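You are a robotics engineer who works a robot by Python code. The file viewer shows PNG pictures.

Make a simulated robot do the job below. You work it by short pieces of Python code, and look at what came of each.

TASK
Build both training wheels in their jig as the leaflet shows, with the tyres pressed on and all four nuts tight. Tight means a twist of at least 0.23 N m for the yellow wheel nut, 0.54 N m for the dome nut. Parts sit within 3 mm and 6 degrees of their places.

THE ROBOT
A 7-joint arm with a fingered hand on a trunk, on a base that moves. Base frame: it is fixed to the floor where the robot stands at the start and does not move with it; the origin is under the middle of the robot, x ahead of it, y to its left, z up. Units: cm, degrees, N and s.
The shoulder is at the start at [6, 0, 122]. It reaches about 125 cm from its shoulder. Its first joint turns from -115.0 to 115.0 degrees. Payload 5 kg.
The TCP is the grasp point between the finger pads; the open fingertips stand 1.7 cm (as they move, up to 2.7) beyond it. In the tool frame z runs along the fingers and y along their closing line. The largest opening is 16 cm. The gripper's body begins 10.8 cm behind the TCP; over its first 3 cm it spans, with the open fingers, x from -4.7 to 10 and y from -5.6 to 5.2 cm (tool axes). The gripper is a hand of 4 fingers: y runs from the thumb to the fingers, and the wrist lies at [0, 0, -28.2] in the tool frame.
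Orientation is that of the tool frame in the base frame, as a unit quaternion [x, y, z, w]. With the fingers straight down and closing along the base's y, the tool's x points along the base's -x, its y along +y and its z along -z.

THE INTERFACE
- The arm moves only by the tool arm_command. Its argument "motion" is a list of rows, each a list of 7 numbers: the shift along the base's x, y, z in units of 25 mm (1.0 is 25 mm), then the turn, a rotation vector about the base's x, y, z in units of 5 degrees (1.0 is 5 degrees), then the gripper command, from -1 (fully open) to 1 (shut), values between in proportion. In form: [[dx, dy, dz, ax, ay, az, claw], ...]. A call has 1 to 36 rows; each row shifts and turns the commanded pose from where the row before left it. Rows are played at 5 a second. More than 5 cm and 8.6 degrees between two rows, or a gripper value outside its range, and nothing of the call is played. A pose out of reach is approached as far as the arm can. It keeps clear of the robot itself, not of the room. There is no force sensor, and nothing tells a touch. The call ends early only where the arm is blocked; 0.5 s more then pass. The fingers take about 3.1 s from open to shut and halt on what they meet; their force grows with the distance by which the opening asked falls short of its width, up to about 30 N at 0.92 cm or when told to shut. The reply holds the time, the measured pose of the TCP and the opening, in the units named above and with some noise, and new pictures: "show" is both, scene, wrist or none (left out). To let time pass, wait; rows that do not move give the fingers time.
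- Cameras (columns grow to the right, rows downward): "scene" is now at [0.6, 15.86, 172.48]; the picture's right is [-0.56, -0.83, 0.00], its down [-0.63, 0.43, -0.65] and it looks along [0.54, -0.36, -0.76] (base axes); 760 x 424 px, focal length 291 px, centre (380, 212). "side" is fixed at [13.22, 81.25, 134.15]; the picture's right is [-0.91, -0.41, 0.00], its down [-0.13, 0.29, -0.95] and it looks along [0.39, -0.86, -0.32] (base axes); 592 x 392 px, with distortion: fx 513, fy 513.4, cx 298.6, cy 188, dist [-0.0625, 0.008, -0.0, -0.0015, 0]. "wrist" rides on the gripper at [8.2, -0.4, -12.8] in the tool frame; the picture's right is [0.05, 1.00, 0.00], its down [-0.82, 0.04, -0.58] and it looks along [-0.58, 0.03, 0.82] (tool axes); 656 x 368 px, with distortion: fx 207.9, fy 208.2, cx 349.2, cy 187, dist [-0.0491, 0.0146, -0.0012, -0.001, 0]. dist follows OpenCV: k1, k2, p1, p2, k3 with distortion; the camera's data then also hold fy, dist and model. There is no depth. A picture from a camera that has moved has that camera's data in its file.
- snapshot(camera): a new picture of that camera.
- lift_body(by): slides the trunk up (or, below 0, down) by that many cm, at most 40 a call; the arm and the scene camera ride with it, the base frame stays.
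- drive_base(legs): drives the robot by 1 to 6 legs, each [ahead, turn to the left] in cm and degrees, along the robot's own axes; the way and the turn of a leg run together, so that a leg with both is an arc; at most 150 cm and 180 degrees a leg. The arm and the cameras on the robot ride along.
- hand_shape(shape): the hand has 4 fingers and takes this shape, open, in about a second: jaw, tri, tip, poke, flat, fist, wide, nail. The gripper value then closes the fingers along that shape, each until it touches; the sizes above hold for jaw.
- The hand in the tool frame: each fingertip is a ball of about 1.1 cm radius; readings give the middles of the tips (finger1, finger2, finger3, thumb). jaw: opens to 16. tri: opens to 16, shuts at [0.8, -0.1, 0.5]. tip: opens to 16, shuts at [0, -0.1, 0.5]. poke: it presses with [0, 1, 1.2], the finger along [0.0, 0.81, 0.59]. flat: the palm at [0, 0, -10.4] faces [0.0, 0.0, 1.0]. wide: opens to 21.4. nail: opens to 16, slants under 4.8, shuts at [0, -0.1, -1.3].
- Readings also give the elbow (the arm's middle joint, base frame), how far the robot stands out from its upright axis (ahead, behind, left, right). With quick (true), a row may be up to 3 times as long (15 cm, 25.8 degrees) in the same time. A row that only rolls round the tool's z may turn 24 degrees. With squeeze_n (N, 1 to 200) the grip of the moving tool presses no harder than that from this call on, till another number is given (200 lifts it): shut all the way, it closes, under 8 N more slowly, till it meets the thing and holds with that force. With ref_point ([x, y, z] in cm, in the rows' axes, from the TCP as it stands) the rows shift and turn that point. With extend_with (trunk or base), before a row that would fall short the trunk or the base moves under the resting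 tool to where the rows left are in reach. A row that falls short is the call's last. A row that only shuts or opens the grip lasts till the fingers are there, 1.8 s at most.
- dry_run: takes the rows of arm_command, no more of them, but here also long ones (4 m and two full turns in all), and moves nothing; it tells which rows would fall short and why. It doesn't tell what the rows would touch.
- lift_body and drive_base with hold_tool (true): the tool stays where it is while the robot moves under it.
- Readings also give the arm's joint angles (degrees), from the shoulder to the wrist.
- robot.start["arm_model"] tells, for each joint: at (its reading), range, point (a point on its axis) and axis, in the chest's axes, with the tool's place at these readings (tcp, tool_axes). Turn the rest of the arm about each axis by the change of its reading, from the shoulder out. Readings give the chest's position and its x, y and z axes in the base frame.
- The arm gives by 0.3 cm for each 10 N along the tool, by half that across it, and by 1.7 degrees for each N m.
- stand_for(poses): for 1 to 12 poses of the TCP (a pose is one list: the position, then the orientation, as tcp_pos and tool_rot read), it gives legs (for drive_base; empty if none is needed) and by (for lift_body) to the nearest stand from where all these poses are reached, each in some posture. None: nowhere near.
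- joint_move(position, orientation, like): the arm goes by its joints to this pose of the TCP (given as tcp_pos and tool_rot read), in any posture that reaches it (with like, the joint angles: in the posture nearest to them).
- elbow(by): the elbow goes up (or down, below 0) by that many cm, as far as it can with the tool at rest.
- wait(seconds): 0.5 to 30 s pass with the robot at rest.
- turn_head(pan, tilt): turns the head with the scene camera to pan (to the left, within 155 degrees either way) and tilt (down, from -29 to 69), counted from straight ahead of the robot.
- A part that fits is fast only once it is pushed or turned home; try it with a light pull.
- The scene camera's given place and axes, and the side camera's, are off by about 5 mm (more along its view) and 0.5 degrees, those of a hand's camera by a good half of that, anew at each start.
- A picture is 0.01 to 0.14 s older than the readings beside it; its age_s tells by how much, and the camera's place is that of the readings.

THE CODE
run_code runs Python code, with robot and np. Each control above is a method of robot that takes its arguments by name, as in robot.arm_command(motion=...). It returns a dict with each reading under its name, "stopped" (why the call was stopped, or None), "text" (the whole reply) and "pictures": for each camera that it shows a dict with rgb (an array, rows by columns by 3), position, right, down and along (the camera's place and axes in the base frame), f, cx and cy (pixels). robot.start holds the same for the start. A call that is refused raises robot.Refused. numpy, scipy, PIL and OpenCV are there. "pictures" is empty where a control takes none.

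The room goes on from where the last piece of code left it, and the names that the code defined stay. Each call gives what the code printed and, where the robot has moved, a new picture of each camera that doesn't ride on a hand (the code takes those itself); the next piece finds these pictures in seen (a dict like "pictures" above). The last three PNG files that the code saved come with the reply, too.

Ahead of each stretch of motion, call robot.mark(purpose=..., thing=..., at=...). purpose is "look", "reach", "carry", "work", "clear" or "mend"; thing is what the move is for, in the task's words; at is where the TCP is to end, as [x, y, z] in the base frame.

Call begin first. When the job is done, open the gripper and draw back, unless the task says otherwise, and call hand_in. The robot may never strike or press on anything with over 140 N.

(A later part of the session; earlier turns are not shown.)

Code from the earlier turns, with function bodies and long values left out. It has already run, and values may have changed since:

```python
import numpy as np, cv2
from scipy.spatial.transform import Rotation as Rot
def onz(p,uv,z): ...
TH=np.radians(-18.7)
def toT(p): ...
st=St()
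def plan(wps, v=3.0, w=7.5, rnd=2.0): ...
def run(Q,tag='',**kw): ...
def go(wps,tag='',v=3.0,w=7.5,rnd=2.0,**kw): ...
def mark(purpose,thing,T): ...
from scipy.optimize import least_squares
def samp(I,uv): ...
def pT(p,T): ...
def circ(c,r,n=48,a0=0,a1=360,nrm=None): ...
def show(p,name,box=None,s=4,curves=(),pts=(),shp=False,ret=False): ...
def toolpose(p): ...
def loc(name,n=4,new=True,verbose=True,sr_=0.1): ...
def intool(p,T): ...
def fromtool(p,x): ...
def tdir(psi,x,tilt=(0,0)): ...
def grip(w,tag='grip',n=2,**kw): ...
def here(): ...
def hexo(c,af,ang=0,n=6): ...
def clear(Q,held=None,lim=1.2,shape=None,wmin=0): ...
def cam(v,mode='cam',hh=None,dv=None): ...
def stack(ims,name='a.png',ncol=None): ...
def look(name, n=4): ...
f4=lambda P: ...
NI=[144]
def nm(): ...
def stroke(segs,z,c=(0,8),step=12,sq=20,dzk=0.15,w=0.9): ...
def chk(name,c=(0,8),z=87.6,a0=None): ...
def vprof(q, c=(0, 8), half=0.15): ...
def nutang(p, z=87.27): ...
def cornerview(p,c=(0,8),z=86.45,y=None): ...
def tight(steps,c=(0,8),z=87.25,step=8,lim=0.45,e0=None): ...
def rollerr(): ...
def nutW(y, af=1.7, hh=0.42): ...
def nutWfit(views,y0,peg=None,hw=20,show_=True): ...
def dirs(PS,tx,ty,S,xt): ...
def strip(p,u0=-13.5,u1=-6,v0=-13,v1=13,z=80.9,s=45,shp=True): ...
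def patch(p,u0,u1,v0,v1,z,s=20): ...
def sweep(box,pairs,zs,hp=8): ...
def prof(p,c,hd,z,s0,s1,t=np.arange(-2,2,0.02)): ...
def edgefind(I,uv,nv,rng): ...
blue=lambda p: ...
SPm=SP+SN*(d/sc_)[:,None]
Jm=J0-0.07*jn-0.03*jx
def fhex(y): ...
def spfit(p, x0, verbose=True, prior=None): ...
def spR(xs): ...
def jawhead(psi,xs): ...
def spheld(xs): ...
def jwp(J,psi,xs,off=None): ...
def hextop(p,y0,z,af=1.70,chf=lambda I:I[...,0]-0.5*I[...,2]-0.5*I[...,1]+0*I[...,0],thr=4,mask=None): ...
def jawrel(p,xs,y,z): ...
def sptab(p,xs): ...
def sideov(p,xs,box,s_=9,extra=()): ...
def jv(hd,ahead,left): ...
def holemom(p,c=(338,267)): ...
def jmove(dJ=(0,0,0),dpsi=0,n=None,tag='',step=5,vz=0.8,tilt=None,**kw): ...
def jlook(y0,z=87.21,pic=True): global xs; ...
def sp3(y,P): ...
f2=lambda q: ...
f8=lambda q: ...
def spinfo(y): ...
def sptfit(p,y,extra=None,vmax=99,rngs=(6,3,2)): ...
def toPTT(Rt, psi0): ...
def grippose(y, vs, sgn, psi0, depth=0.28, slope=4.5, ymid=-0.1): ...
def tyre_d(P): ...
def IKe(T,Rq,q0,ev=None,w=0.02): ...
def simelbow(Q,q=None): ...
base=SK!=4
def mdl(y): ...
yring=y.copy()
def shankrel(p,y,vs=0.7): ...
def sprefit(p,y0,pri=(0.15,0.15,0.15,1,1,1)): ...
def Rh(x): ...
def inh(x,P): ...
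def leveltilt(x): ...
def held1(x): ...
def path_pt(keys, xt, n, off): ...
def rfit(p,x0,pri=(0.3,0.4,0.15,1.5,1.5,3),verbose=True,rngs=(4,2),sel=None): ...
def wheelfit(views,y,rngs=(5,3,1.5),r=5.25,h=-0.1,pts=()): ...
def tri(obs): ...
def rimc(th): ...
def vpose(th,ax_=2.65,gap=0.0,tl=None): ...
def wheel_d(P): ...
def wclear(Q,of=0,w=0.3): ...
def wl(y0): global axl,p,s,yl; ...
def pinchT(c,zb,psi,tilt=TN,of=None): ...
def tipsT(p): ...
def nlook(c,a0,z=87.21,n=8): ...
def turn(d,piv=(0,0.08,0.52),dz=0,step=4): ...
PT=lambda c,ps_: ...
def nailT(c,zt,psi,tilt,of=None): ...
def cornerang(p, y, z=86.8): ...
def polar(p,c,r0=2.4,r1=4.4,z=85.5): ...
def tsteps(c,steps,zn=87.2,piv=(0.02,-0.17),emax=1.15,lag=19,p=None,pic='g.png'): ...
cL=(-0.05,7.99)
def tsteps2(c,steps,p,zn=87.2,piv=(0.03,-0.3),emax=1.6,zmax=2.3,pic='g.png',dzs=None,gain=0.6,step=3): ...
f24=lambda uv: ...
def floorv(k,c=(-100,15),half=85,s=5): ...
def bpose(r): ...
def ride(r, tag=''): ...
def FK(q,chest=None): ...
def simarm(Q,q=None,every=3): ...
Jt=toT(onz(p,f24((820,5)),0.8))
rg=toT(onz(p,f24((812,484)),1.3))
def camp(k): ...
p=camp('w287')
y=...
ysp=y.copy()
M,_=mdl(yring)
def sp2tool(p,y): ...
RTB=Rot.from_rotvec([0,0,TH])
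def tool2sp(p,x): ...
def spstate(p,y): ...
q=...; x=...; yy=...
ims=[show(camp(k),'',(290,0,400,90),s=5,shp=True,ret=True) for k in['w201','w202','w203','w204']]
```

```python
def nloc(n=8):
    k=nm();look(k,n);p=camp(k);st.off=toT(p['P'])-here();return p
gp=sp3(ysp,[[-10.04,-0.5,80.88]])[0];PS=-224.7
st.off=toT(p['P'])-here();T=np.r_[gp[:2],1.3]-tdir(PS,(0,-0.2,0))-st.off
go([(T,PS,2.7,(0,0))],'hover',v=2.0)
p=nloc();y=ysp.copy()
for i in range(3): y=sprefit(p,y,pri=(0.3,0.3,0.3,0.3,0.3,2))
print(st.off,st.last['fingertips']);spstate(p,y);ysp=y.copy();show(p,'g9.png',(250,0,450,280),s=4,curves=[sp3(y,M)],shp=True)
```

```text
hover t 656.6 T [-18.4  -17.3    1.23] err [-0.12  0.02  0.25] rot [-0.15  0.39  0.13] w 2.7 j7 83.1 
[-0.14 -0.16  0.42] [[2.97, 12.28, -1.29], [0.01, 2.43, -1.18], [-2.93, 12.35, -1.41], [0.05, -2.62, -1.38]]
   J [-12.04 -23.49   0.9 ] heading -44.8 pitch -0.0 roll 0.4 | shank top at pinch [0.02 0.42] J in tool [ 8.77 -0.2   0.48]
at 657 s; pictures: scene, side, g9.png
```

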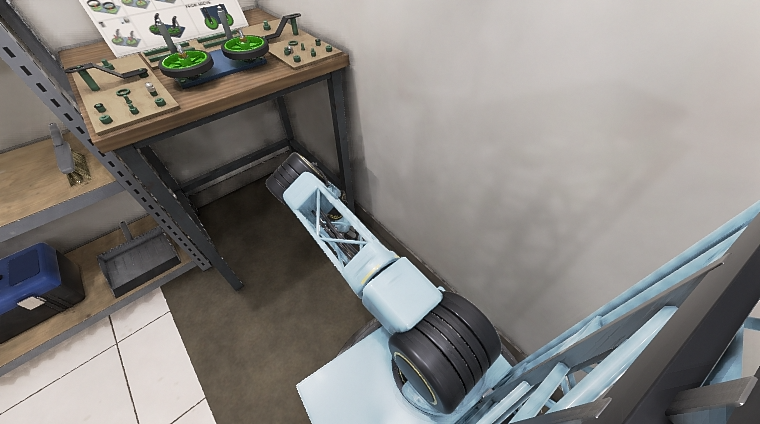

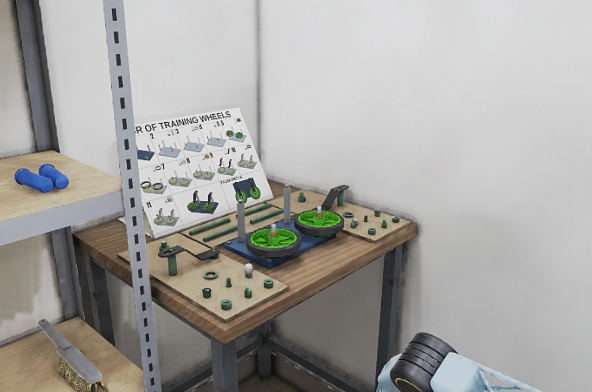

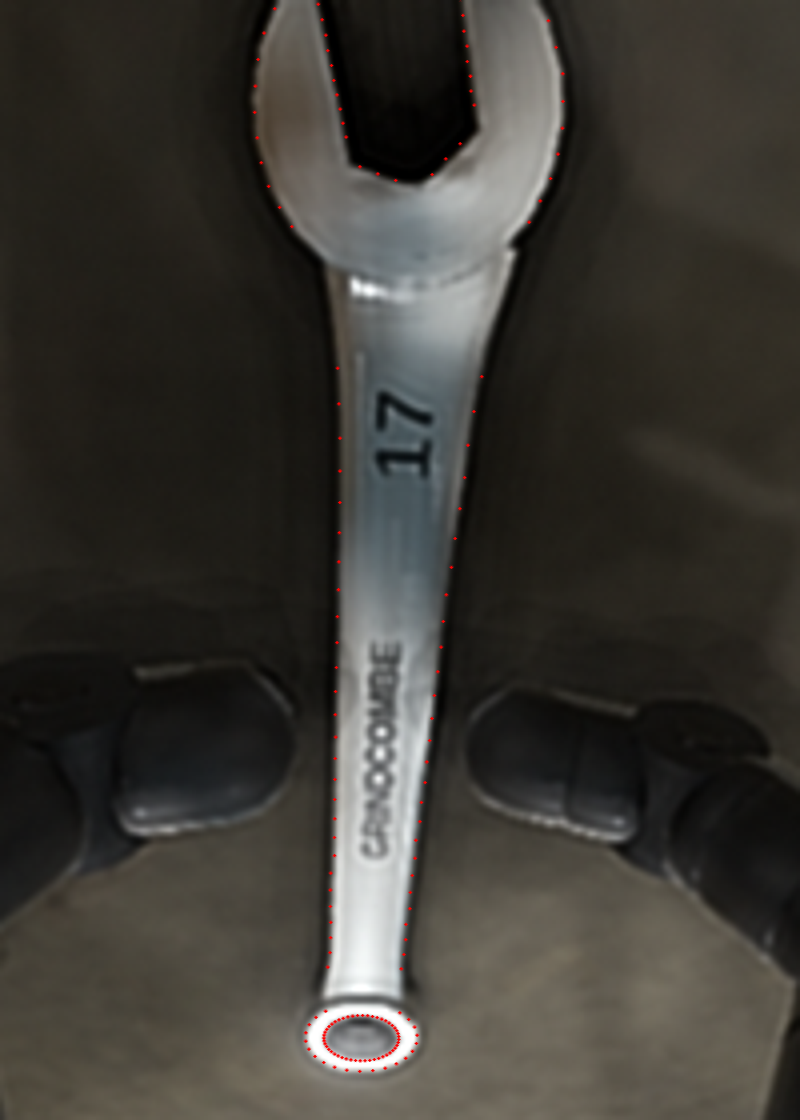

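```python
T=here()+tdir(PS,(0,0.2,0))+[0,0,-1.65];T0=here()
run(np.array([np.r_[T0+(T-T0)*[min(1,2*a),min(1,2*a),a],PS,0,0,st.g] for a in(0.35,0.7,0.9,1)]),'down')
p=nloc();y=ysp.copy()
for i in range(3): y=sprefit(p,y,pri=(0.3,0.3,0.3,0.3,0.3,2))
print(st.off,st.last['fingertips']);spstate(p,y);ysp=y.copy()
```

```text
down t 657.7 T [-18.54 -17.51  -0.15] err [-0.12 -0.05  0.52] rot [-0.17  0.28  0.13] w 2.78 j7 83.0 
[-0.18 -0.11  0.49] [[3.04, 12.52, -1.56], [0.01, 2.43, -1.18], [-2.99, 12.19, -1.28], [0.05, -2.62, -1.38]]
   J [-11.99 -23.46   0.77] heading -44.7 pitch 0.0 roll 0.4 | shank top at pinch [-0.22 -1.03] J in tool [ 8.84 -0.44 -0.96]
at 658 s; pictures: scene, side
```

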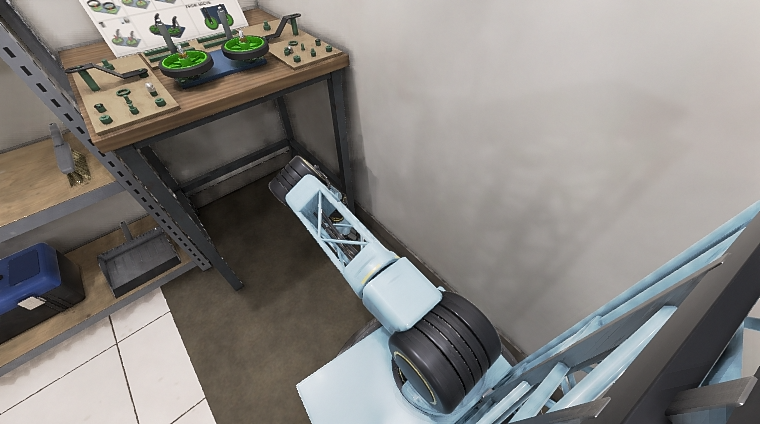

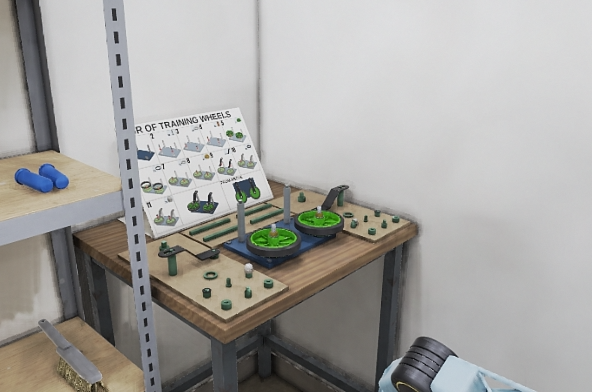

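```python
T=here()+[0,0,-0.2]
run(np.array([np.r_[T,PS,0,0,st.g]]),'seat')
grip(0,n=4,squeeze_n=6)
run(np.array([np.r_[T+[0,0,dz],PS,0,0,1.0] for dz in(0.5,1.2,2.0,2.8,3.4)]),'lift')
p=nloc();y=ysp+[0,0,3.0,0,0,0]
for i in range(4): y=sprefit(p,y,pri=(0.3,0.3,0.5,2,2,2))
print(st.off,st.last['fingertips']);spstate(p,y);xsp=sp2tool(p,y);show(p,'h1.png',(250,0,450,300),s=4,curves=[sp3(y,M)],shp=True)
```

```text
seat t 658.4 T [-18.53 -17.5   -0.18] err [-0.1  -0.04  0.69] rot [-0.09  0.14  0.29] w 2.84 j7 82.9 
grip t 659.7 T [-18.55 -17.54  -0.26] err [-0.13 -0.08  0.61] rot [-0.17  0.28  0.13] w 1.46 j7 83.0 
  tips [0.02, 1.49, -1.37] [0.03, -2.09, -1.41]
lift t 661.2 T [-18.74 -17.42   2.8 ] err [-0.32  0.04  0.27] rot [-0.17  0.28  0.13] w 0.97 j7 81.8 
[-0.07 -0.09  0.48] [[3.01, 10.28, 0.17], [-0.01, 1.43, -1.21], [-2.97, 9.82, 0.31], [-0.09, -1.89, -1.37]]
   J [-11.83 -23.35   3.77] heading -44.1 pitch 0.7 roll 6.6 | shank top at pinch [-0.22 -0.7 ] J in tool [ 8.81 -0.55 -0.77]
at 661 s; pictures: scene, side, h1.png
```

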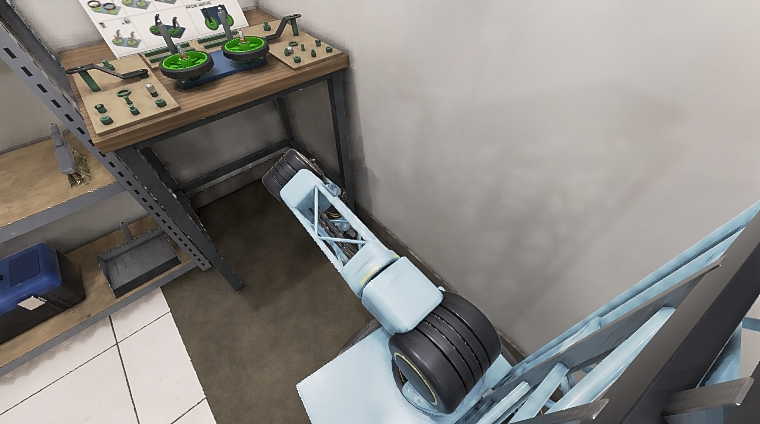

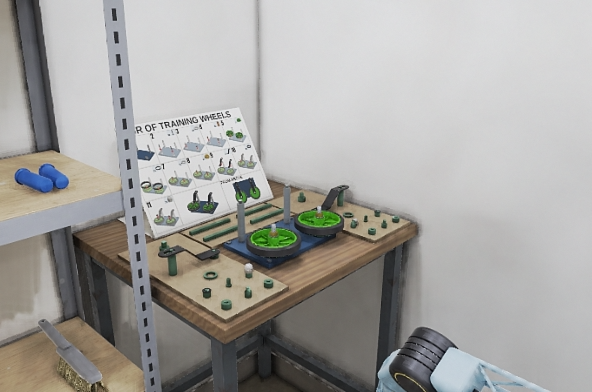

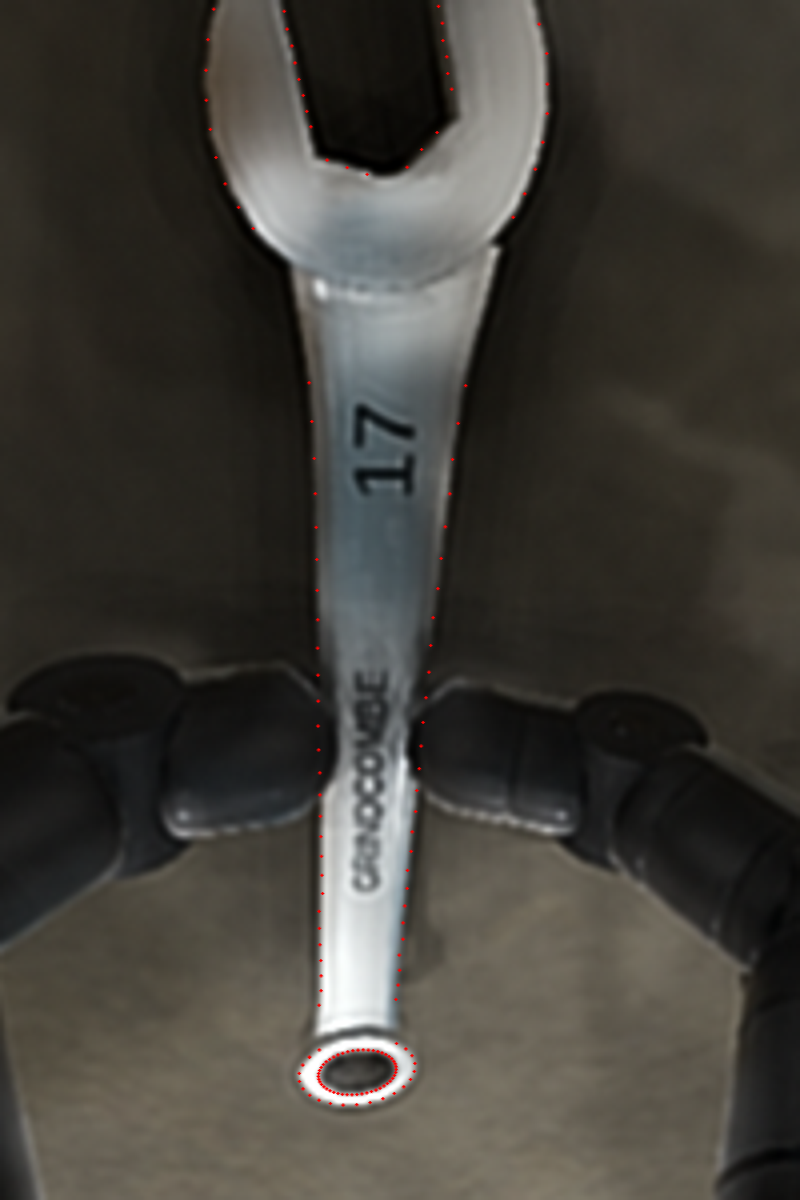

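```python
def spnow(p,x,n=4):
    y=tool2sp(p,x)
    for i in range(n): y=sprefit(p,y,pri=(0.3,0.3,0.5,3,3,3))
    t=p['read']['fingertips'];print('  f2',t[1],'th',t[3],'spare',t[0][1],'off',st.off);spstate(p,y);return y,sp2tool(p,y)
r=robot.wait(seconds=2);st.last=r
p=nloc();y,xsp=spnow(p,xsp)
```

```text
f2 [-0.01, 1.43, -1.21] th [-0.09, -1.89, -1.37] spare 10.05 off [-0.06 -0.09  0.47]
   J [-11.82 -23.34   3.78] heading -44.1 pitch 0.8 roll 6.9 | shank top at pinch [-0.22 -0.7 ] J in tool [ 8.81 -0.55 -0.79]
at 663 s; pictures: scene, side
```

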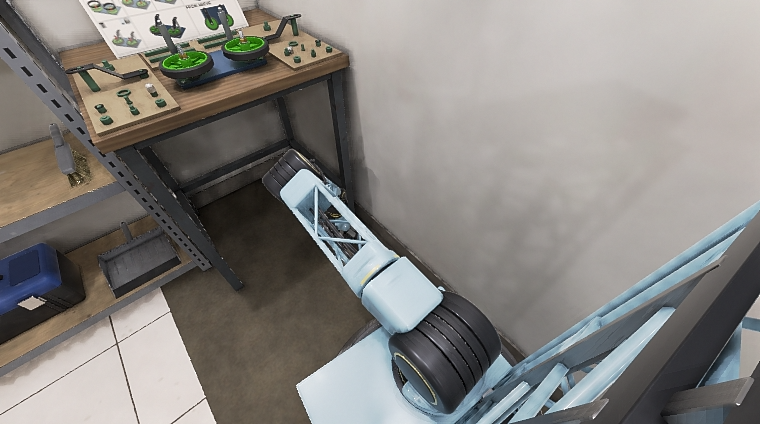

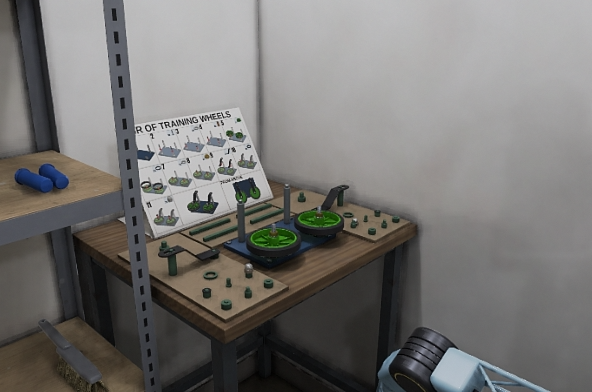

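```python
mark('mend','fallen spanner',[-48,-6,95])
Q=plan([([-22,-16,9],None,None,None),([-48,-6,40],-215,None,None)],v=2.8,w=6,rnd=5);Q[:,6]=1.0;simarm(Q,every=6)
run(Q,'carry')
p=nloc();y,xsp=spnow(p,xsp)
if abs(xsp[2]+0.78)<0.15:
    r=robot.lift_body(by=40);ride(r,'trunk')
    r=robot.lift_body(by=15);ride(r,'trunk')
    p=nloc();y,xsp=spnow(p,xsp)
```

```text
0 [ -19.  -17.    3. -225.] q [ -7.  84. -28.  76.  56.  34.  81.] elbow [-38.   3.  68.] wrist [-19. -17.  32.] err 0.0
6 [ -28.  -14.   16. -223.] q [ -9.  66. -24. 101.  58.  26.  69.] elbow [-41.   5.  84.] wrist [-28. -14.  44.] err 0.0
12 [ -38.  -10.   28. -219.] q [-11.  48. -25. 123.  56.  22.  62.] elbow [-49.   6.  98.] wrist [-38. -10.  56.] err 0.0
18 [ -47.   -6.   39. -215.] q [-22.  30. -35. 138.  47.  23.  66.] elbow [-61.  10. 109.] wrist [-47.  -6.  67.] err 0.0
19 [ -48.   -6.   40. -215.] q [-24.  29. -36. 139.  46.  23.  66.] elbow [-62.  10. 109.] wrist [-48.  -6.  68.] err 0.0
carry t 667.6 T [-48.15  -6.18  40.36] err [-0.15 -0.18  0.36] rot [-0.23  0.03 -0.23] w 0.96 j7 68.5 
  f2 [-0.01, 1.43, -1.21] th [-0.09, -1.89, -1.37] spare 10.05 off [-0.13 -0.19  0.3 ]
   J [-40.57 -10.8   41.01] heading -34.4 pitch 0.4 roll 6.1 | shank top at pinch [-0.22 -0.71] J in tool [ 8.83 -0.6  -0.7 ]
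trunk t 673.0 T [-48.06  -6.06  80.28] err [-0.05 -0.07 -0.01] rot [-0.32  0.16 -0.23] w 0.96 j7 67.3 
  base [-94.2   5.7] heading to u -6.9 chest z 106.98 stopped None
trunk t 675.4 T [-48.15  -6.03  95.13] err [-0.15 -0.04  0.04] rot [-0.23  0.03 -0.23] w 0.96 j7 67.7 
  base [-94.2   5.7] heading to u -6.9 chest z 121.78 stopped None
  f2 [-0.01, 1.43, -1.21] th [-0.09, -1.89, -1.37] spare 10.05 off [-0.18 -0.1   0.12]
   J [-40.59 -10.68  95.85] heading -34.0 pitch -0.1 roll 2.0 | shank top at pinch [-0.2  -0.74] J in tool [ 8.85 -0.62 -0.64]
at 675 s; pictures: scene, side
```

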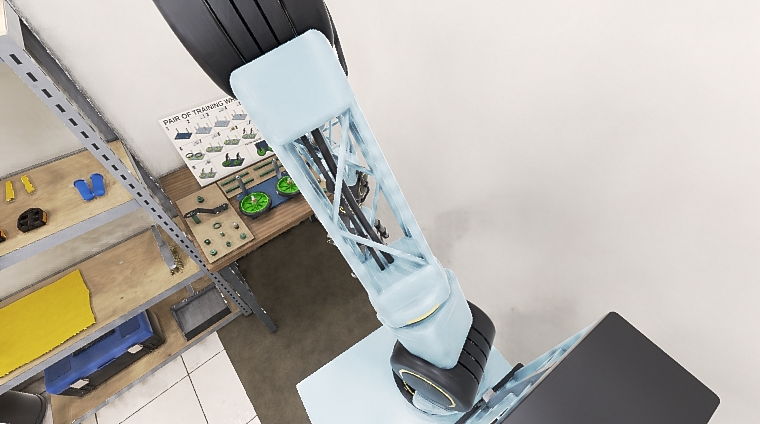

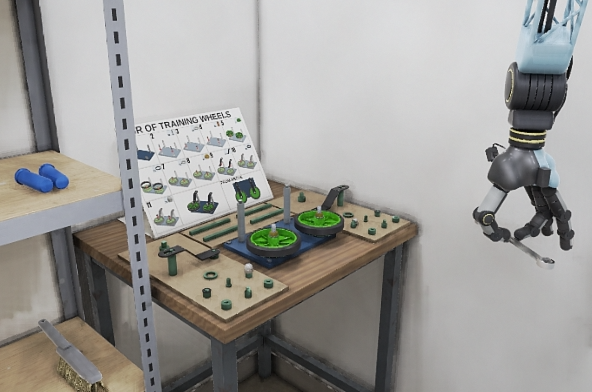

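```python
mark('mend','fallen spanner',[-17,4.5,95])
r=robot.drive_base(legs=[[29.5,13]]);ride(r,'forward')
p=nloc();y,xsp=spnow(p,xsp)
k='w%d'%NI[0];show(p,'h2.png',s=2.4,curves=[sp3(y,M),circ([0,8,85.85],5.25,60)[0],circ([0,-8,85.85],5.25,60)[0],circ([0,8,89.15],0.4,10)[0],circ([0,-8,89.15],0.4,10)[0]],shp=True)
p=loc(k,new=False)
```

```text
forward t 677.6 T [-17.29   3.66  95.22] err [-0.26  0.36  0.14] rot [-0.45  0.25  0.11] w 0.96 j7 67.7 
  base [-64.7   4.9] heading to u 5.4 chest z 121.77 stopped None
  f2 [-0.01, 1.43, -1.21] th [-0.09, -1.89, -1.37] spare 10.05 off [-0.17  0.21  0.21]
   J [-8.79  0.7  95.89] heading -21.6 pitch -0.4 roll 2.4 | shank top at pinch [-0.24 -0.75] J in tool [ 8.84 -0.61 -0.62]
 loc w294 n 54 med 0.17 dv [-0.15 -0.05  0.01 -0.    0.03  0.02] sd [0.05 0.05 0.08] tool [-17.36   3.46  95.3 ] off [-0.33  0.16  0.22] roff [-0.3   0.25  0.26]
at 678 s; pictures: scene, side, h2.png
```

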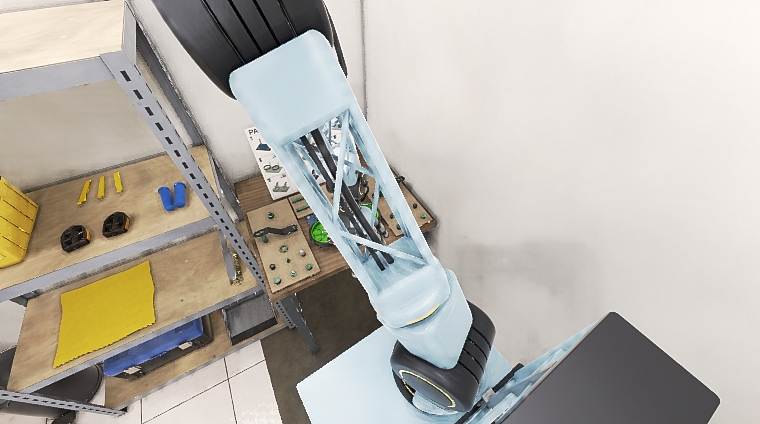

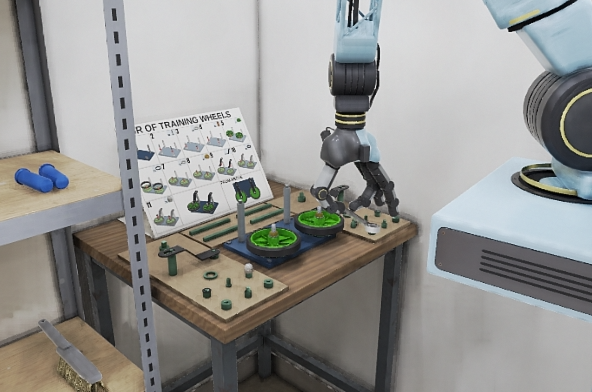

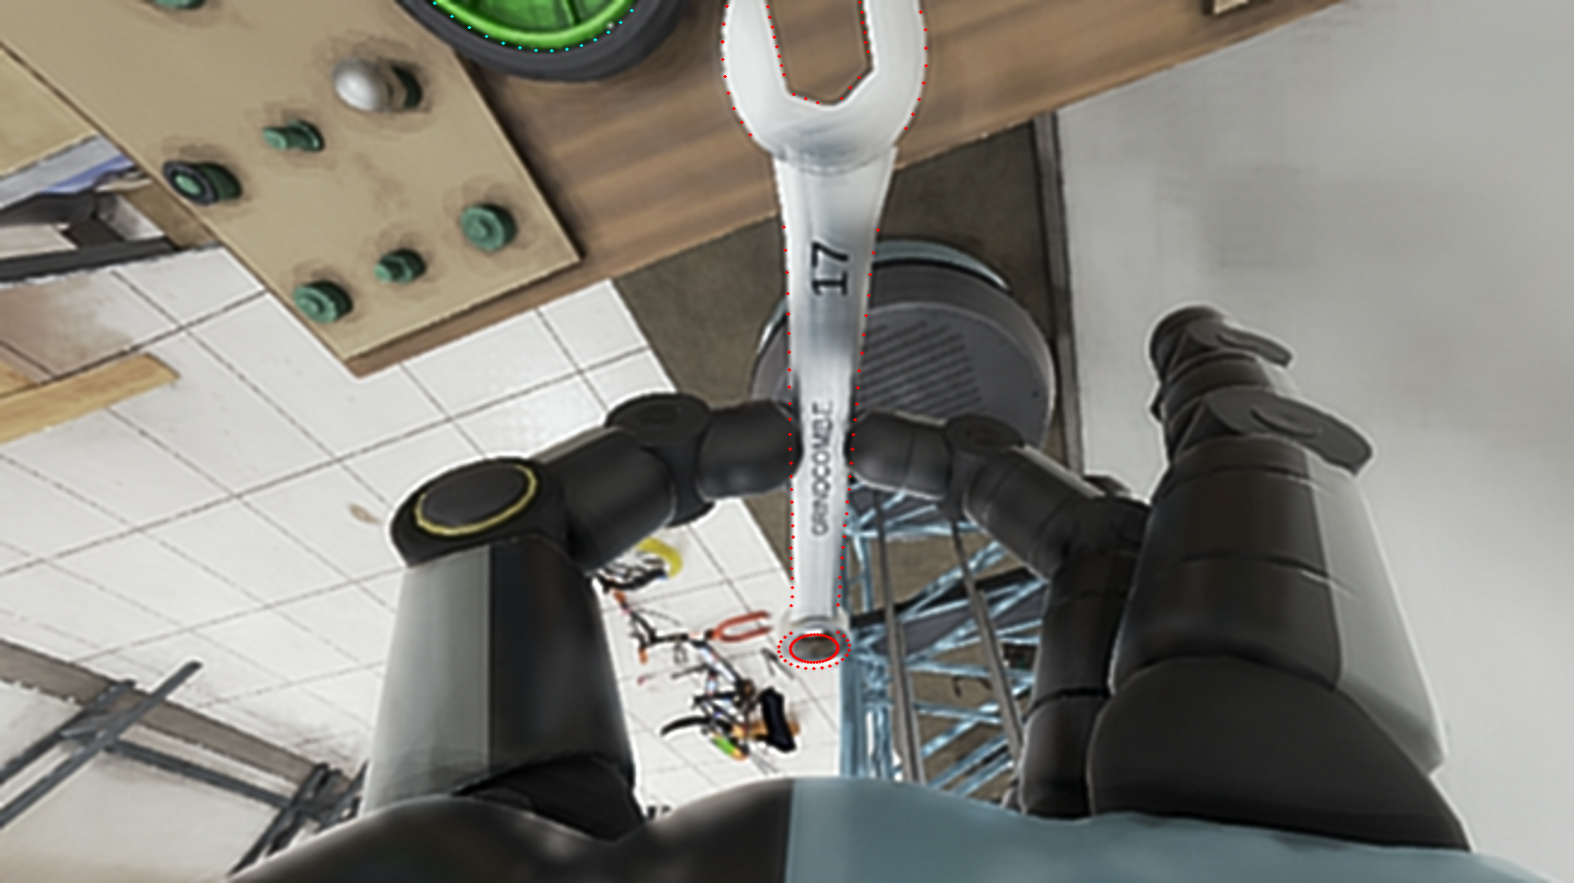

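```python
JD=14.0
def sppose(x,J,head,psi0,roll=0,pitch=0):
    # tool pose that puts the jaw centre (top face) at J with this heading
    Rs=Rot.from_rotvec([0,0,head+90.4],degrees=True)*Rot.from_rotvec([-pitch,-roll,0],degrees=True)
    Rt=Rs*Rot.from_rotvec(x[3:],degrees=True).inv();q=toPTT(Rt.as_matrix(),psi0)
    return np.array(J)-Rt.apply(x[:3]),q[0],(q[1],q[2])
def jawJ(c,head,z,out=0.13): a=np.radians(head+JD);return np.array([c[0]-out*np.cos(a),c[1]-out*np.sin(a),z])
T,ps,tl=sppose(xsp,jawJ(cL,-30.7,90.5),-30.7,-212,roll=-1.5);print(T,ps,tl)
Q=plan([(T-st.off+[-1,0,2],ps,None,tl),(T-st.off,None,None,None)],v=2.5,w=5);Q[:,6]=1
hs=np.array([[x_,-0.4,-0.4,0.9] for x_ in np.arange(-10,8,1.5)]);clear(Q,held=hs)
mark('work','left yellow wheel nut',T);run(Q,'to nut')
p=loc(nm(),n=8);y,xsp=spnow(p,xsp)
stack([show(p,'',(280,0,410,100),s=6,shp=True,ret=True,curves=[sp3(y,M),hexo([cL[0],cL[1],87.21],1.7,43.3,4),circ([cL[0],cL[1],89.15],0.4,10)[0]]),show(p,'',(300,230,380,290),s=8,shp=True,ret=True,curves=[sp3(y,M)])],'h3.png')
```

```text
[-8.05 12.08 89.86] -211.52695554305413 (np.float64(-4.257175575240324), np.float64(0.4300494722202182))
  clear: {'boltL': (1.12, '96%', 'held')}
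to nut t 679.6 T [-8.04 12.24 89.76] err [-0.16  0.37  0.11] rot [-0.3   0.12  0.2 ] w 0.96 j7 89.7 
  ELBOW [-29.7   27.97 155.81]
 loc w295 n 53 med 0.19 dv [ 0.03 -0.   -0.07 -0.04  0.04 -0.05] sd [0.05 0.03 0.05] tool [-8.21 12.08 89.8 ] off [-0.33  0.21  0.15] roff [-0.31 -0.04  0.09]
  f2 [-0.01, 1.43, -1.21] th [-0.09, -1.89, -1.37] spare 10.05 off [-0.33  0.21  0.15]
   J [-0.32  8.03 90.51] heading -30.6 pitch 1.1 roll -0.1 | shank top at pinch [-0.23 -0.65] J in tool [ 8.85 -0.6  -0.66]
at 680 s; pictures: scene, side, h3.png
```

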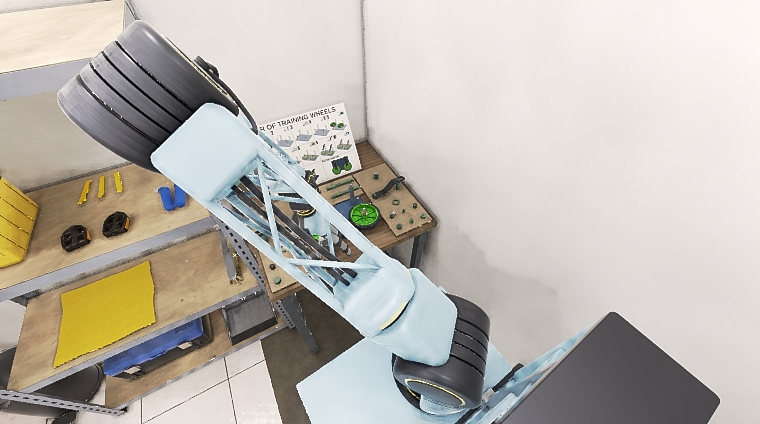

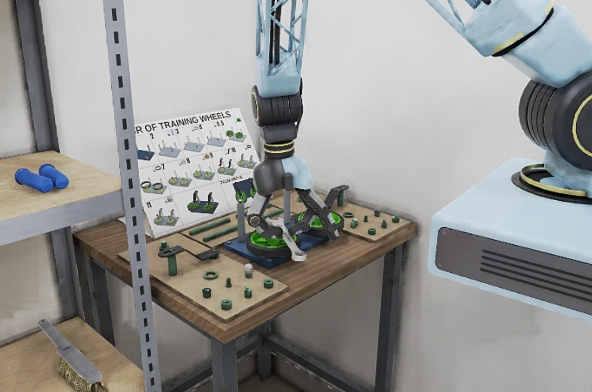

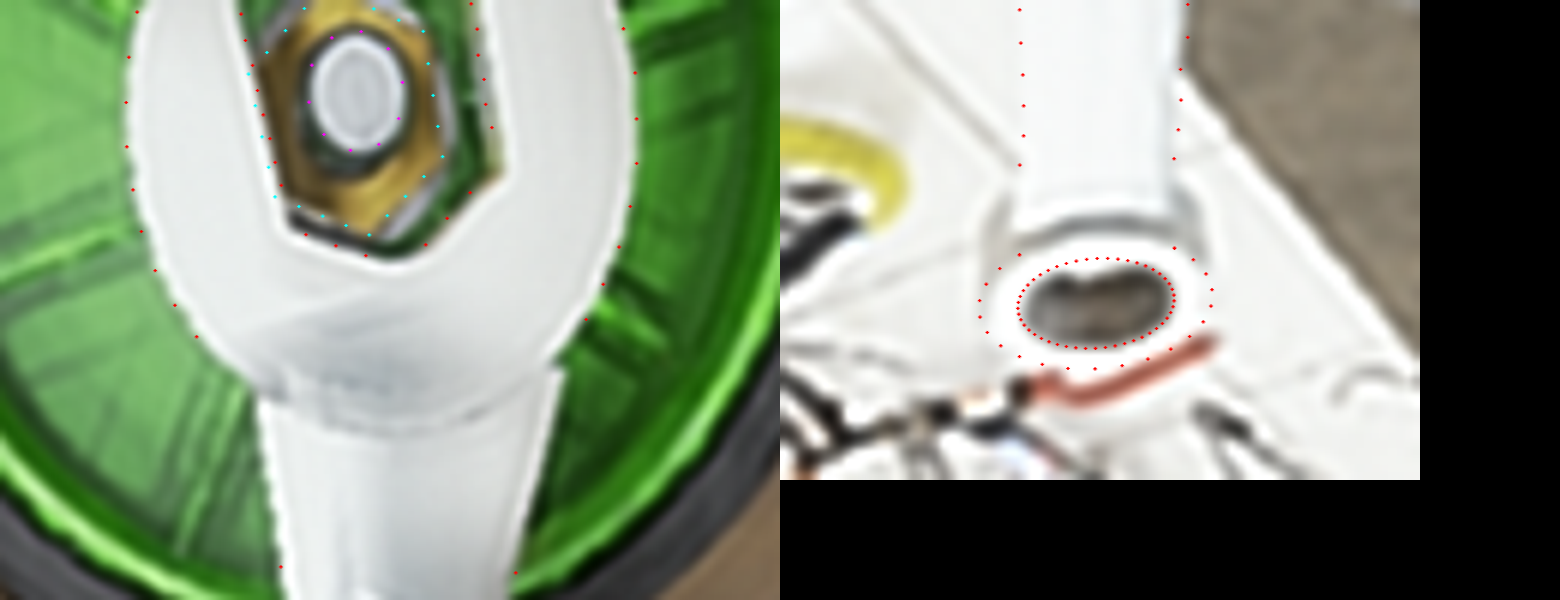

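```python
def jrel(p,y,n0,z=87.21,name=None,bt=89.15):
    n,P,k,rms=hextop(p,[n0[0],n0[1],n0[2],0],z)
    R=Rot.from_rotvec(y[3:],degrees=True);a=R.apply([-0.007,-1,0]);hd=np.degrees(np.arctan2(a[1],a[0]));j=np.radians(hd+JD);d=n[:2]-y[:2]
    print('   nut',n[:2].round(2),'ang %.1f'%(n[2]%60),'n',k,'rms %.2f'%rms,'| along jaw %.2f left %.2f'%(d@[np.cos(j),np.sin(j)],d@[-np.sin(j),np.cos(j)]),'nut-jaw angle %.1f'%((n[2]-hd-JD+30)%60-30))
    im=show(p,'',(290,0,400,85),s=6,shp=True,ret=True,curves=[sp3(y,M),P[::2],circ([n[0],n[1],bt],0.4,10)[0]])
    if name: stack([im],name)
    return n,hd,im
n,hd,im=jrel(p,y,[cL[0],cL[1],43.3])
def spmove(p,y,J,head,rows=3,tag='move',level=0.0,gain=1.0):
    # shift and turn the held spanner from its measured pose y to J, head
    R=Rot.from_rotvec(y[3:],degrees=True);a=R.apply([-0.007,-1,0]);hd=np.degrees(np.arctan2(a[1],a[0]));xj=intool(p,y[:3]);c0=here()+tdir(st.psi,xj,st.tilt);d=(np.array(J)-y[:3])*gain;dp=head-hd
    sp=np.ones(rows);
    if rows>2: sp[0]=sp[-1]=0.5
    t=np.cumsum(sp)/sp.sum()
    return run(np.array([np.r_[c0+d*[min(1,1.6*a),min(1,1.6*a),a]-tdir(st.psi+dp*min(1,1.6*a),xj,st.tilt),st.psi+dp*min(1,1.6*a),st.tilt,st.g] for a in t]),tag)
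head=(n[2]-JD+30.7+30)%60-30-30.7;head=0.5*(head-30.7);print(head)
spmove(p,y,jawJ(n[:2],head,88.25),head,rows=4)
p=loc(nm(),n=8,verbose=False);y,xsp=spnow(p,xsp);n,hd,im=jrel(p,y,n[:3],name='h4.png')
```

```text
nut [-0.08  7.93] ang 38.4 n 33 rms 0.48 | along jaw 0.26 left -0.02 nut-jaw angle -5.0
-33.14399364530088
move t 680.8 T [-8.05 12.5  87.55] err [-0.49  0.33  0.15] rot [-0.21  0.15  0.35] w 0.96 j7 90.3 
  ELBOW [-28.1   28.35 154.18]
  f2 [-0.01, 1.43, -1.21] th [-0.09, -1.89, -1.37] spare 10.05 off [-0.54  0.22  0.31]
   J [-0.39  8.03 88.42] heading -32.8 pitch 1.0 roll -0.3 | shank top at pinch [-0.23 -0.66] J in tool [ 8.84 -0.6  -0.69]
   nut [-0.14  7.94] ang 42.3 n 28 rms 0.46 | along jaw 0.27 left -0.00 nut-jaw angle 1.1
at 681 s; pictures: scene, side, h4.png
```

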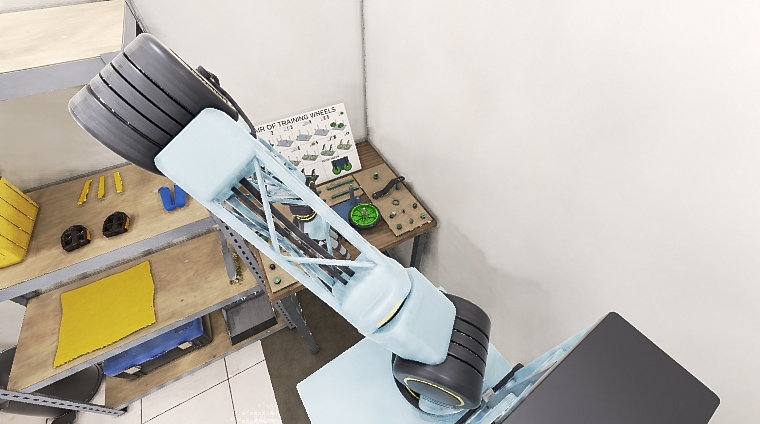

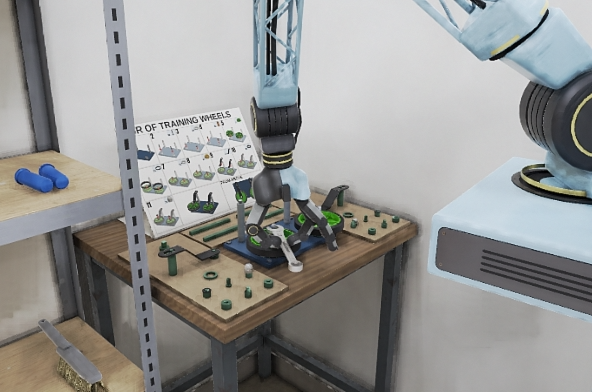

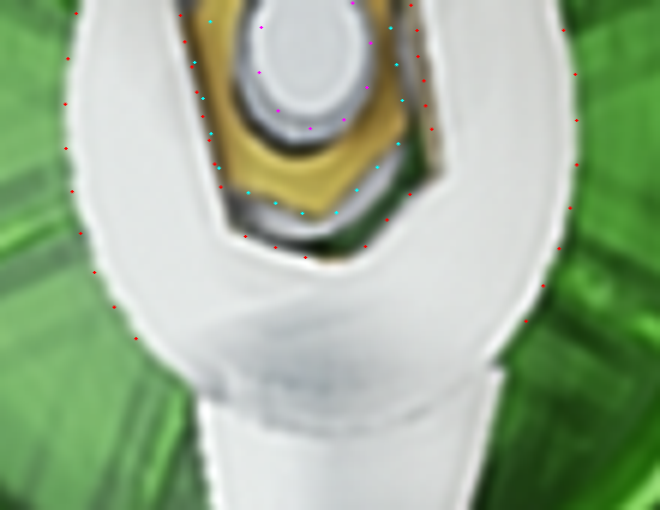

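```python
pk,yk,xk,nk=p,y.copy(),xsp.copy(),n.copy();ims=[]
for k,y0 in(('w203',[-0.1,-8.16,88.03]),('w204',[-0.09,-8.16,87.55])):
    q=camp(k);yy=np.r_[y0,0,0,129.5]
    for i in range(4): yy=sprefit(q,yy,pri=(0.3,0.3,0.3,2,2,2))
    spstate(q,yy);ims.append(jrel(q,yy,[0,-8.05,53])[2])
ims.append(im);stack(ims,'h5.png')
```

```text
J [-0.1  -8.16 88.04] heading 38.9 pitch 1.6 roll -3.2 | shank top at pinch [-0.27 -0.73] J in tool [ 8.69 -0.54 -0.88]
   nut [ 0.03 -7.98] ang 56.8 n 31 rms 0.45 | along jaw 0.23 left 0.01 nut-jaw angle 3.9
   J [-0.09 -8.17 87.56] heading 39.2 pitch 2.9 roll 3.4 | shank top at pinch [-0.2  -0.63] J in tool [ 8.68 -0.54 -0.99]
   nut [ 0.02 -8.01] ang 54.8 n 30 rms 0.42 | along jaw 0.19 left 0.01 nut-jaw angle 1.6
at 681 s; pictures: h5.png
```

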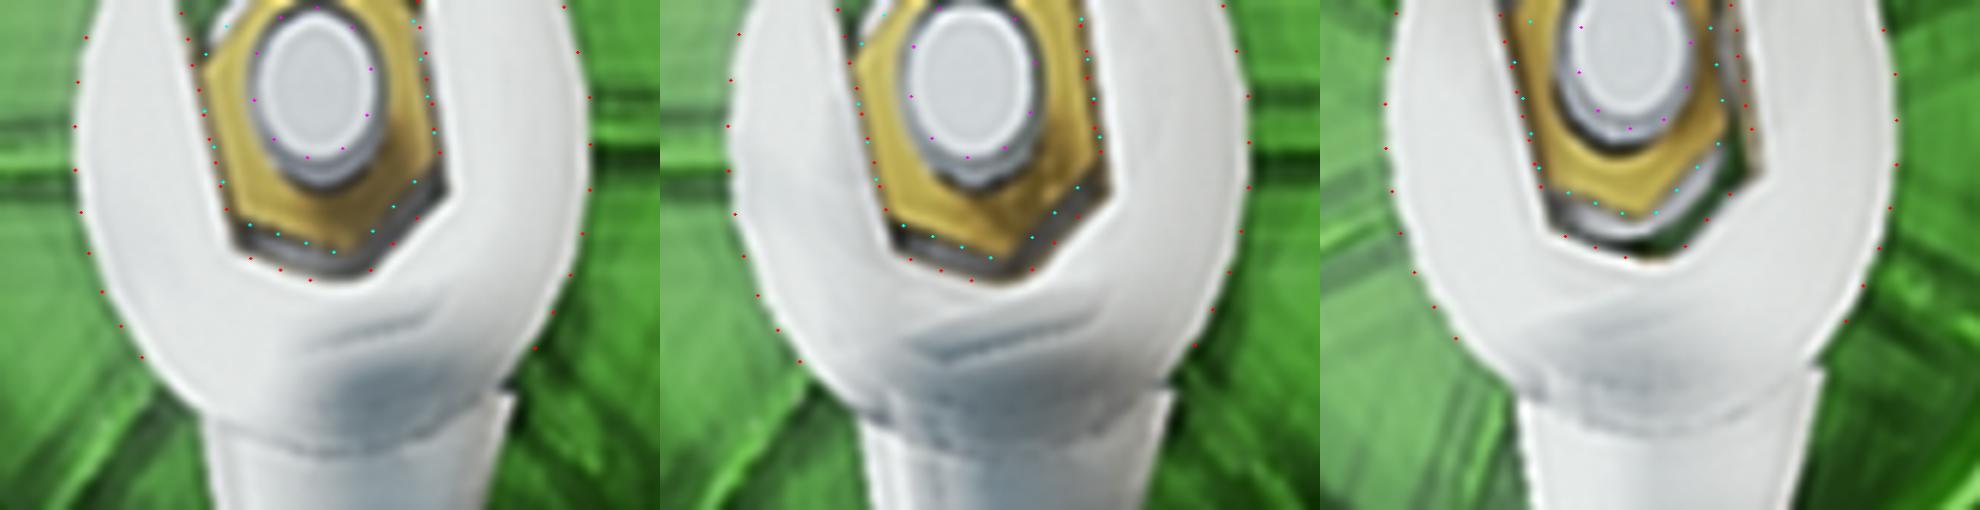

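```python
p,y,xsp,n=pk,yk,xk,nk
spmove(p,y,jawJ(n[:2],-32.6,87.75,out=0.2),-32.6,rows=3)
p=loc(nm(),n=8,verbose=False);y,xsp=spnow(p,xsp);n,hd,im=jrel(p,y,n[:3],name='h6.png')
```

```text
move t 682.4 T [-7.65 12.4  86.81] err [-0.12  0.29  0.08] rot [-0.23  0.03  0.12] w 0.96 j7 89.8 
  ELBOW [-27.61  28.14 154.03]
  f2 [-0.01, 1.43, -1.21] th [-0.09, -1.89, -1.37] spare 10.05 off [-0.35  0.2   0.21]
   J [-0.17  7.95 87.9 ] heading -32.9 pitch 2.7 roll 0.4 | shank top at pinch [-0.23 -0.65] J in tool [ 8.84 -0.57 -0.9 ]
   nut [-0.16  7.96] ang 41.6 n 21 rms 0.40 | along jaw 0.00 left 0.01 nut-jaw angle 0.4
at 682 s; pictures: scene, side, h6.png
```

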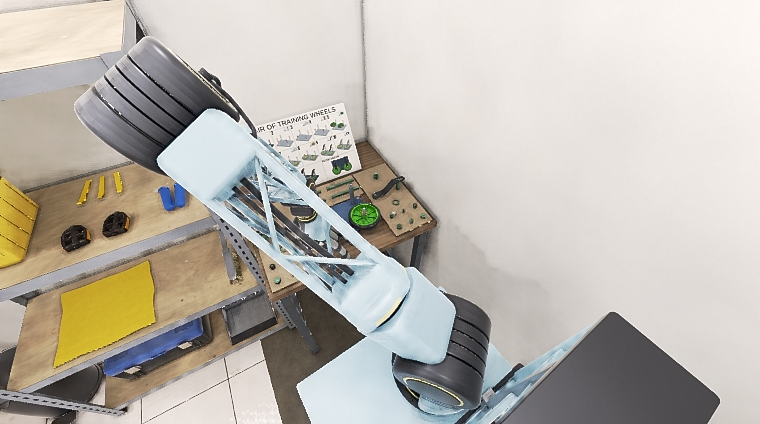

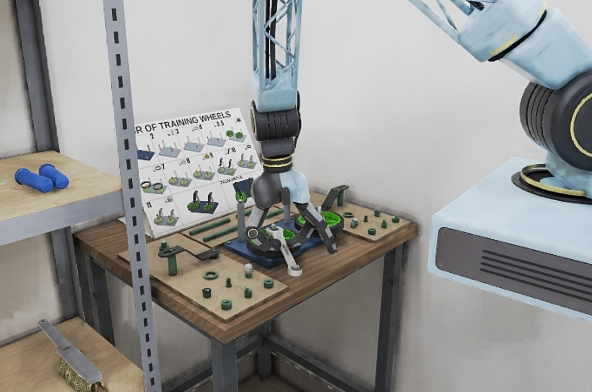

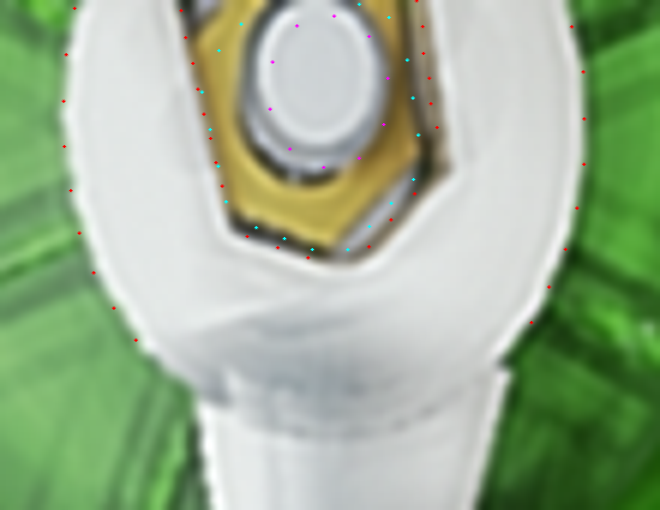

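```python
j=np.radians(hd+JD);al=np.array([np.cos(j),np.sin(j),0]);lf=np.array([-np.sin(j),np.cos(j),0])
spmove(p,y,y[:3]+0.13*lf-0.08*al,hd,rows=2)
p=loc(nm(),n=8,verbose=False);y,xsp=spnow(p,xsp);n,hd,im=jrel(p,y,n[:3],name='h7.png')
```

```text
move t 683.0 T [-7.81 12.69 86.82] err [-0.25  0.43  0.09] rot [-0.07  0.36  0.1 ] w 0.96 j7 90.1 
  ELBOW [-27.61  28.14 154.03]
  f2 [-0.01, 1.43, -1.21] th [-0.09, -1.89, -1.37] spare 10.05 off [-0.39  0.19  0.24]
   J [-0.28  8.07 88.01] heading -33.1 pitch 2.1 roll 5.4 | shank top at pinch [-0.21 -0.8 ] J in tool [ 8.81 -0.54 -1.06]
   nut [-0.06  7.94] ang 41.9 n 28 rms 0.39 | along jaw 0.25 left -0.05 nut-jaw angle 1.0
at 683 s; pictures: scene, side, h7.png
```

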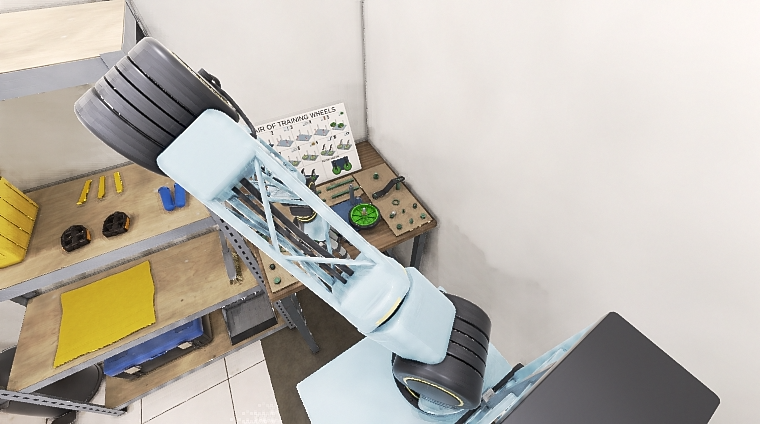

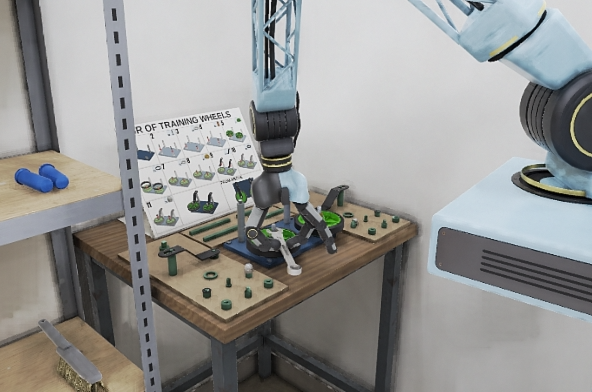

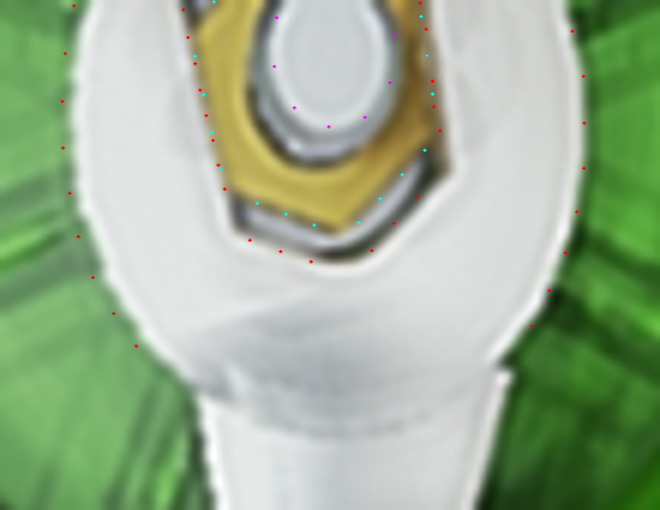

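```python
xfree=xk.copy()
def sprefit(p,y0,pri=(0.15,0.15,0.15,1,1,1),rngs=(3,1.8)):
    y=np.array(y0,float);M,N0=mdl(yring);tp=np.array(p['read']['fingertips']);I=blue(p);nb=len(SPm[base]);isring=np.arange(len(M))>=nb
    for rng in rngs:
        P=sp3(y,M);N=Rot.from_rotvec(y[3:6],degrees=True).apply(N0);uv=pT(p,P);dn=pT(p,P+0.05*N)-uv;nv=dn/np.linalg.norm(dn,axis=1)[:,None]
        d,ok=edgefind(I,uv,nv,rng);E=uv+nv*d[:,None];X=intool(p,P)
        for t in tp: ok&=~((abs(X[:,0]-t[0]+0.3)<1.25)&(abs(X[:,1]-t[1])<1.35))
        out=samp(I,uv+3*nv);ok&=out<170
        inner=(np.hypot(M[:,0]-Jm[0],M[:,1]-Jm[1])<1.6)&(M[:,1]<-7)&(((M-Jm)[:,:2]*N0[:,:2]).sum(1)<0)
        w=np.where(inner,0.3,np.where(isring,0.5,1.0))[ok]
        def f(y):
            r=((pT(p,sp3(y,M))-E)*nv).sum(1)[ok]/0.4
            return np.r_[w*np.sign(r)*np.sqrt(np.log1p(r*r)),(y-y0)/np.array(pri)]
        y=least_squares(f,y).x
    return y
def spnow(p,x,n=3,pri=(0.3,0.3,0.3,2,2,2)):
    y=tool2sp(p,x)
    for i in range(n): y=sprefit(p,y,pri=pri)
    t=p['read']['fingertips'];print('  f2',t[1],'th',t[3],'spare',t[0][1],'off',st.off);spstate(p,y);return y,sp2tool(p,y)
ims=[]
for k in range(NI[0]-3,NI[0]+1):
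    q=camp('w%d'%k);y,xsp=spnow(q,xfree);n,hd,im=jrel(q,y,n[:3]);ims.append(im)
stack(ims,'h8.png',2)
```

```text
f2 [-0.01, 1.43, -1.21] th [-0.09, -1.89, -1.37] spare 10.05 off [-0.39  0.19  0.24]
   J [-0.32  8.02 90.49] heading -30.6 pitch 1.0 roll -0.6 | shank top at pinch [-0.24 -0.64] J in tool [ 8.86 -0.6  -0.64]
   nut [-0.08  7.93] ang 38.9 n 34 rms 0.51 | along jaw 0.25 left -0.02 nut-jaw angle -4.5
  f2 [-0.01, 1.43, -1.21] th [-0.09, -1.89, -1.37] spare 10.05 off [-0.39  0.19  0.24]
   J [-0.37  8.02 88.38] heading -32.9 pitch 0.9 roll -0.9 | shank top at pinch [-0.24 -0.65] J in tool [ 8.86 -0.6  -0.65]
   nut [-0.14  7.94] ang 42.3 n 28 rms 0.50 | along jaw 0.25 left 0.00 nut-jaw angle 1.2
  f2 [-0.01, 1.43, -1.21] th [-0.09, -1.89, -1.37] spare 10.05 off [-0.39  0.19  0.24]
   J [-0.16  7.94 87.87] heading -32.9 pitch 2.6 roll 0.1 | shank top at pinch [-0.24 -0.63] J in tool [ 8.85 -0.57 -0.86]
   nut [-0.16  7.96] ang 41.7 n 21 rms 0.39 | along jaw -0.01 left 0.02 nut-jaw angle 0.7
  f2 [-0.01, 1.43, -1.21] th [-0.09, -1.89, -1.37] spare 10.05 off [-0.39  0.19  0.24]
   J [-0.26  8.03 87.67] heading -33.2 pitch 1.1 roll -0.3 | shank top at pinch [-0.23 -0.63] J in tool [ 8.85 -0.55 -0.71]
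   nut [-0.06  7.94] ang 40.8 n 28 rms 0.38 | along jaw 0.22 left -0.02 nut-jaw angle 0.0
at 683 s; pictures: h8.png
```

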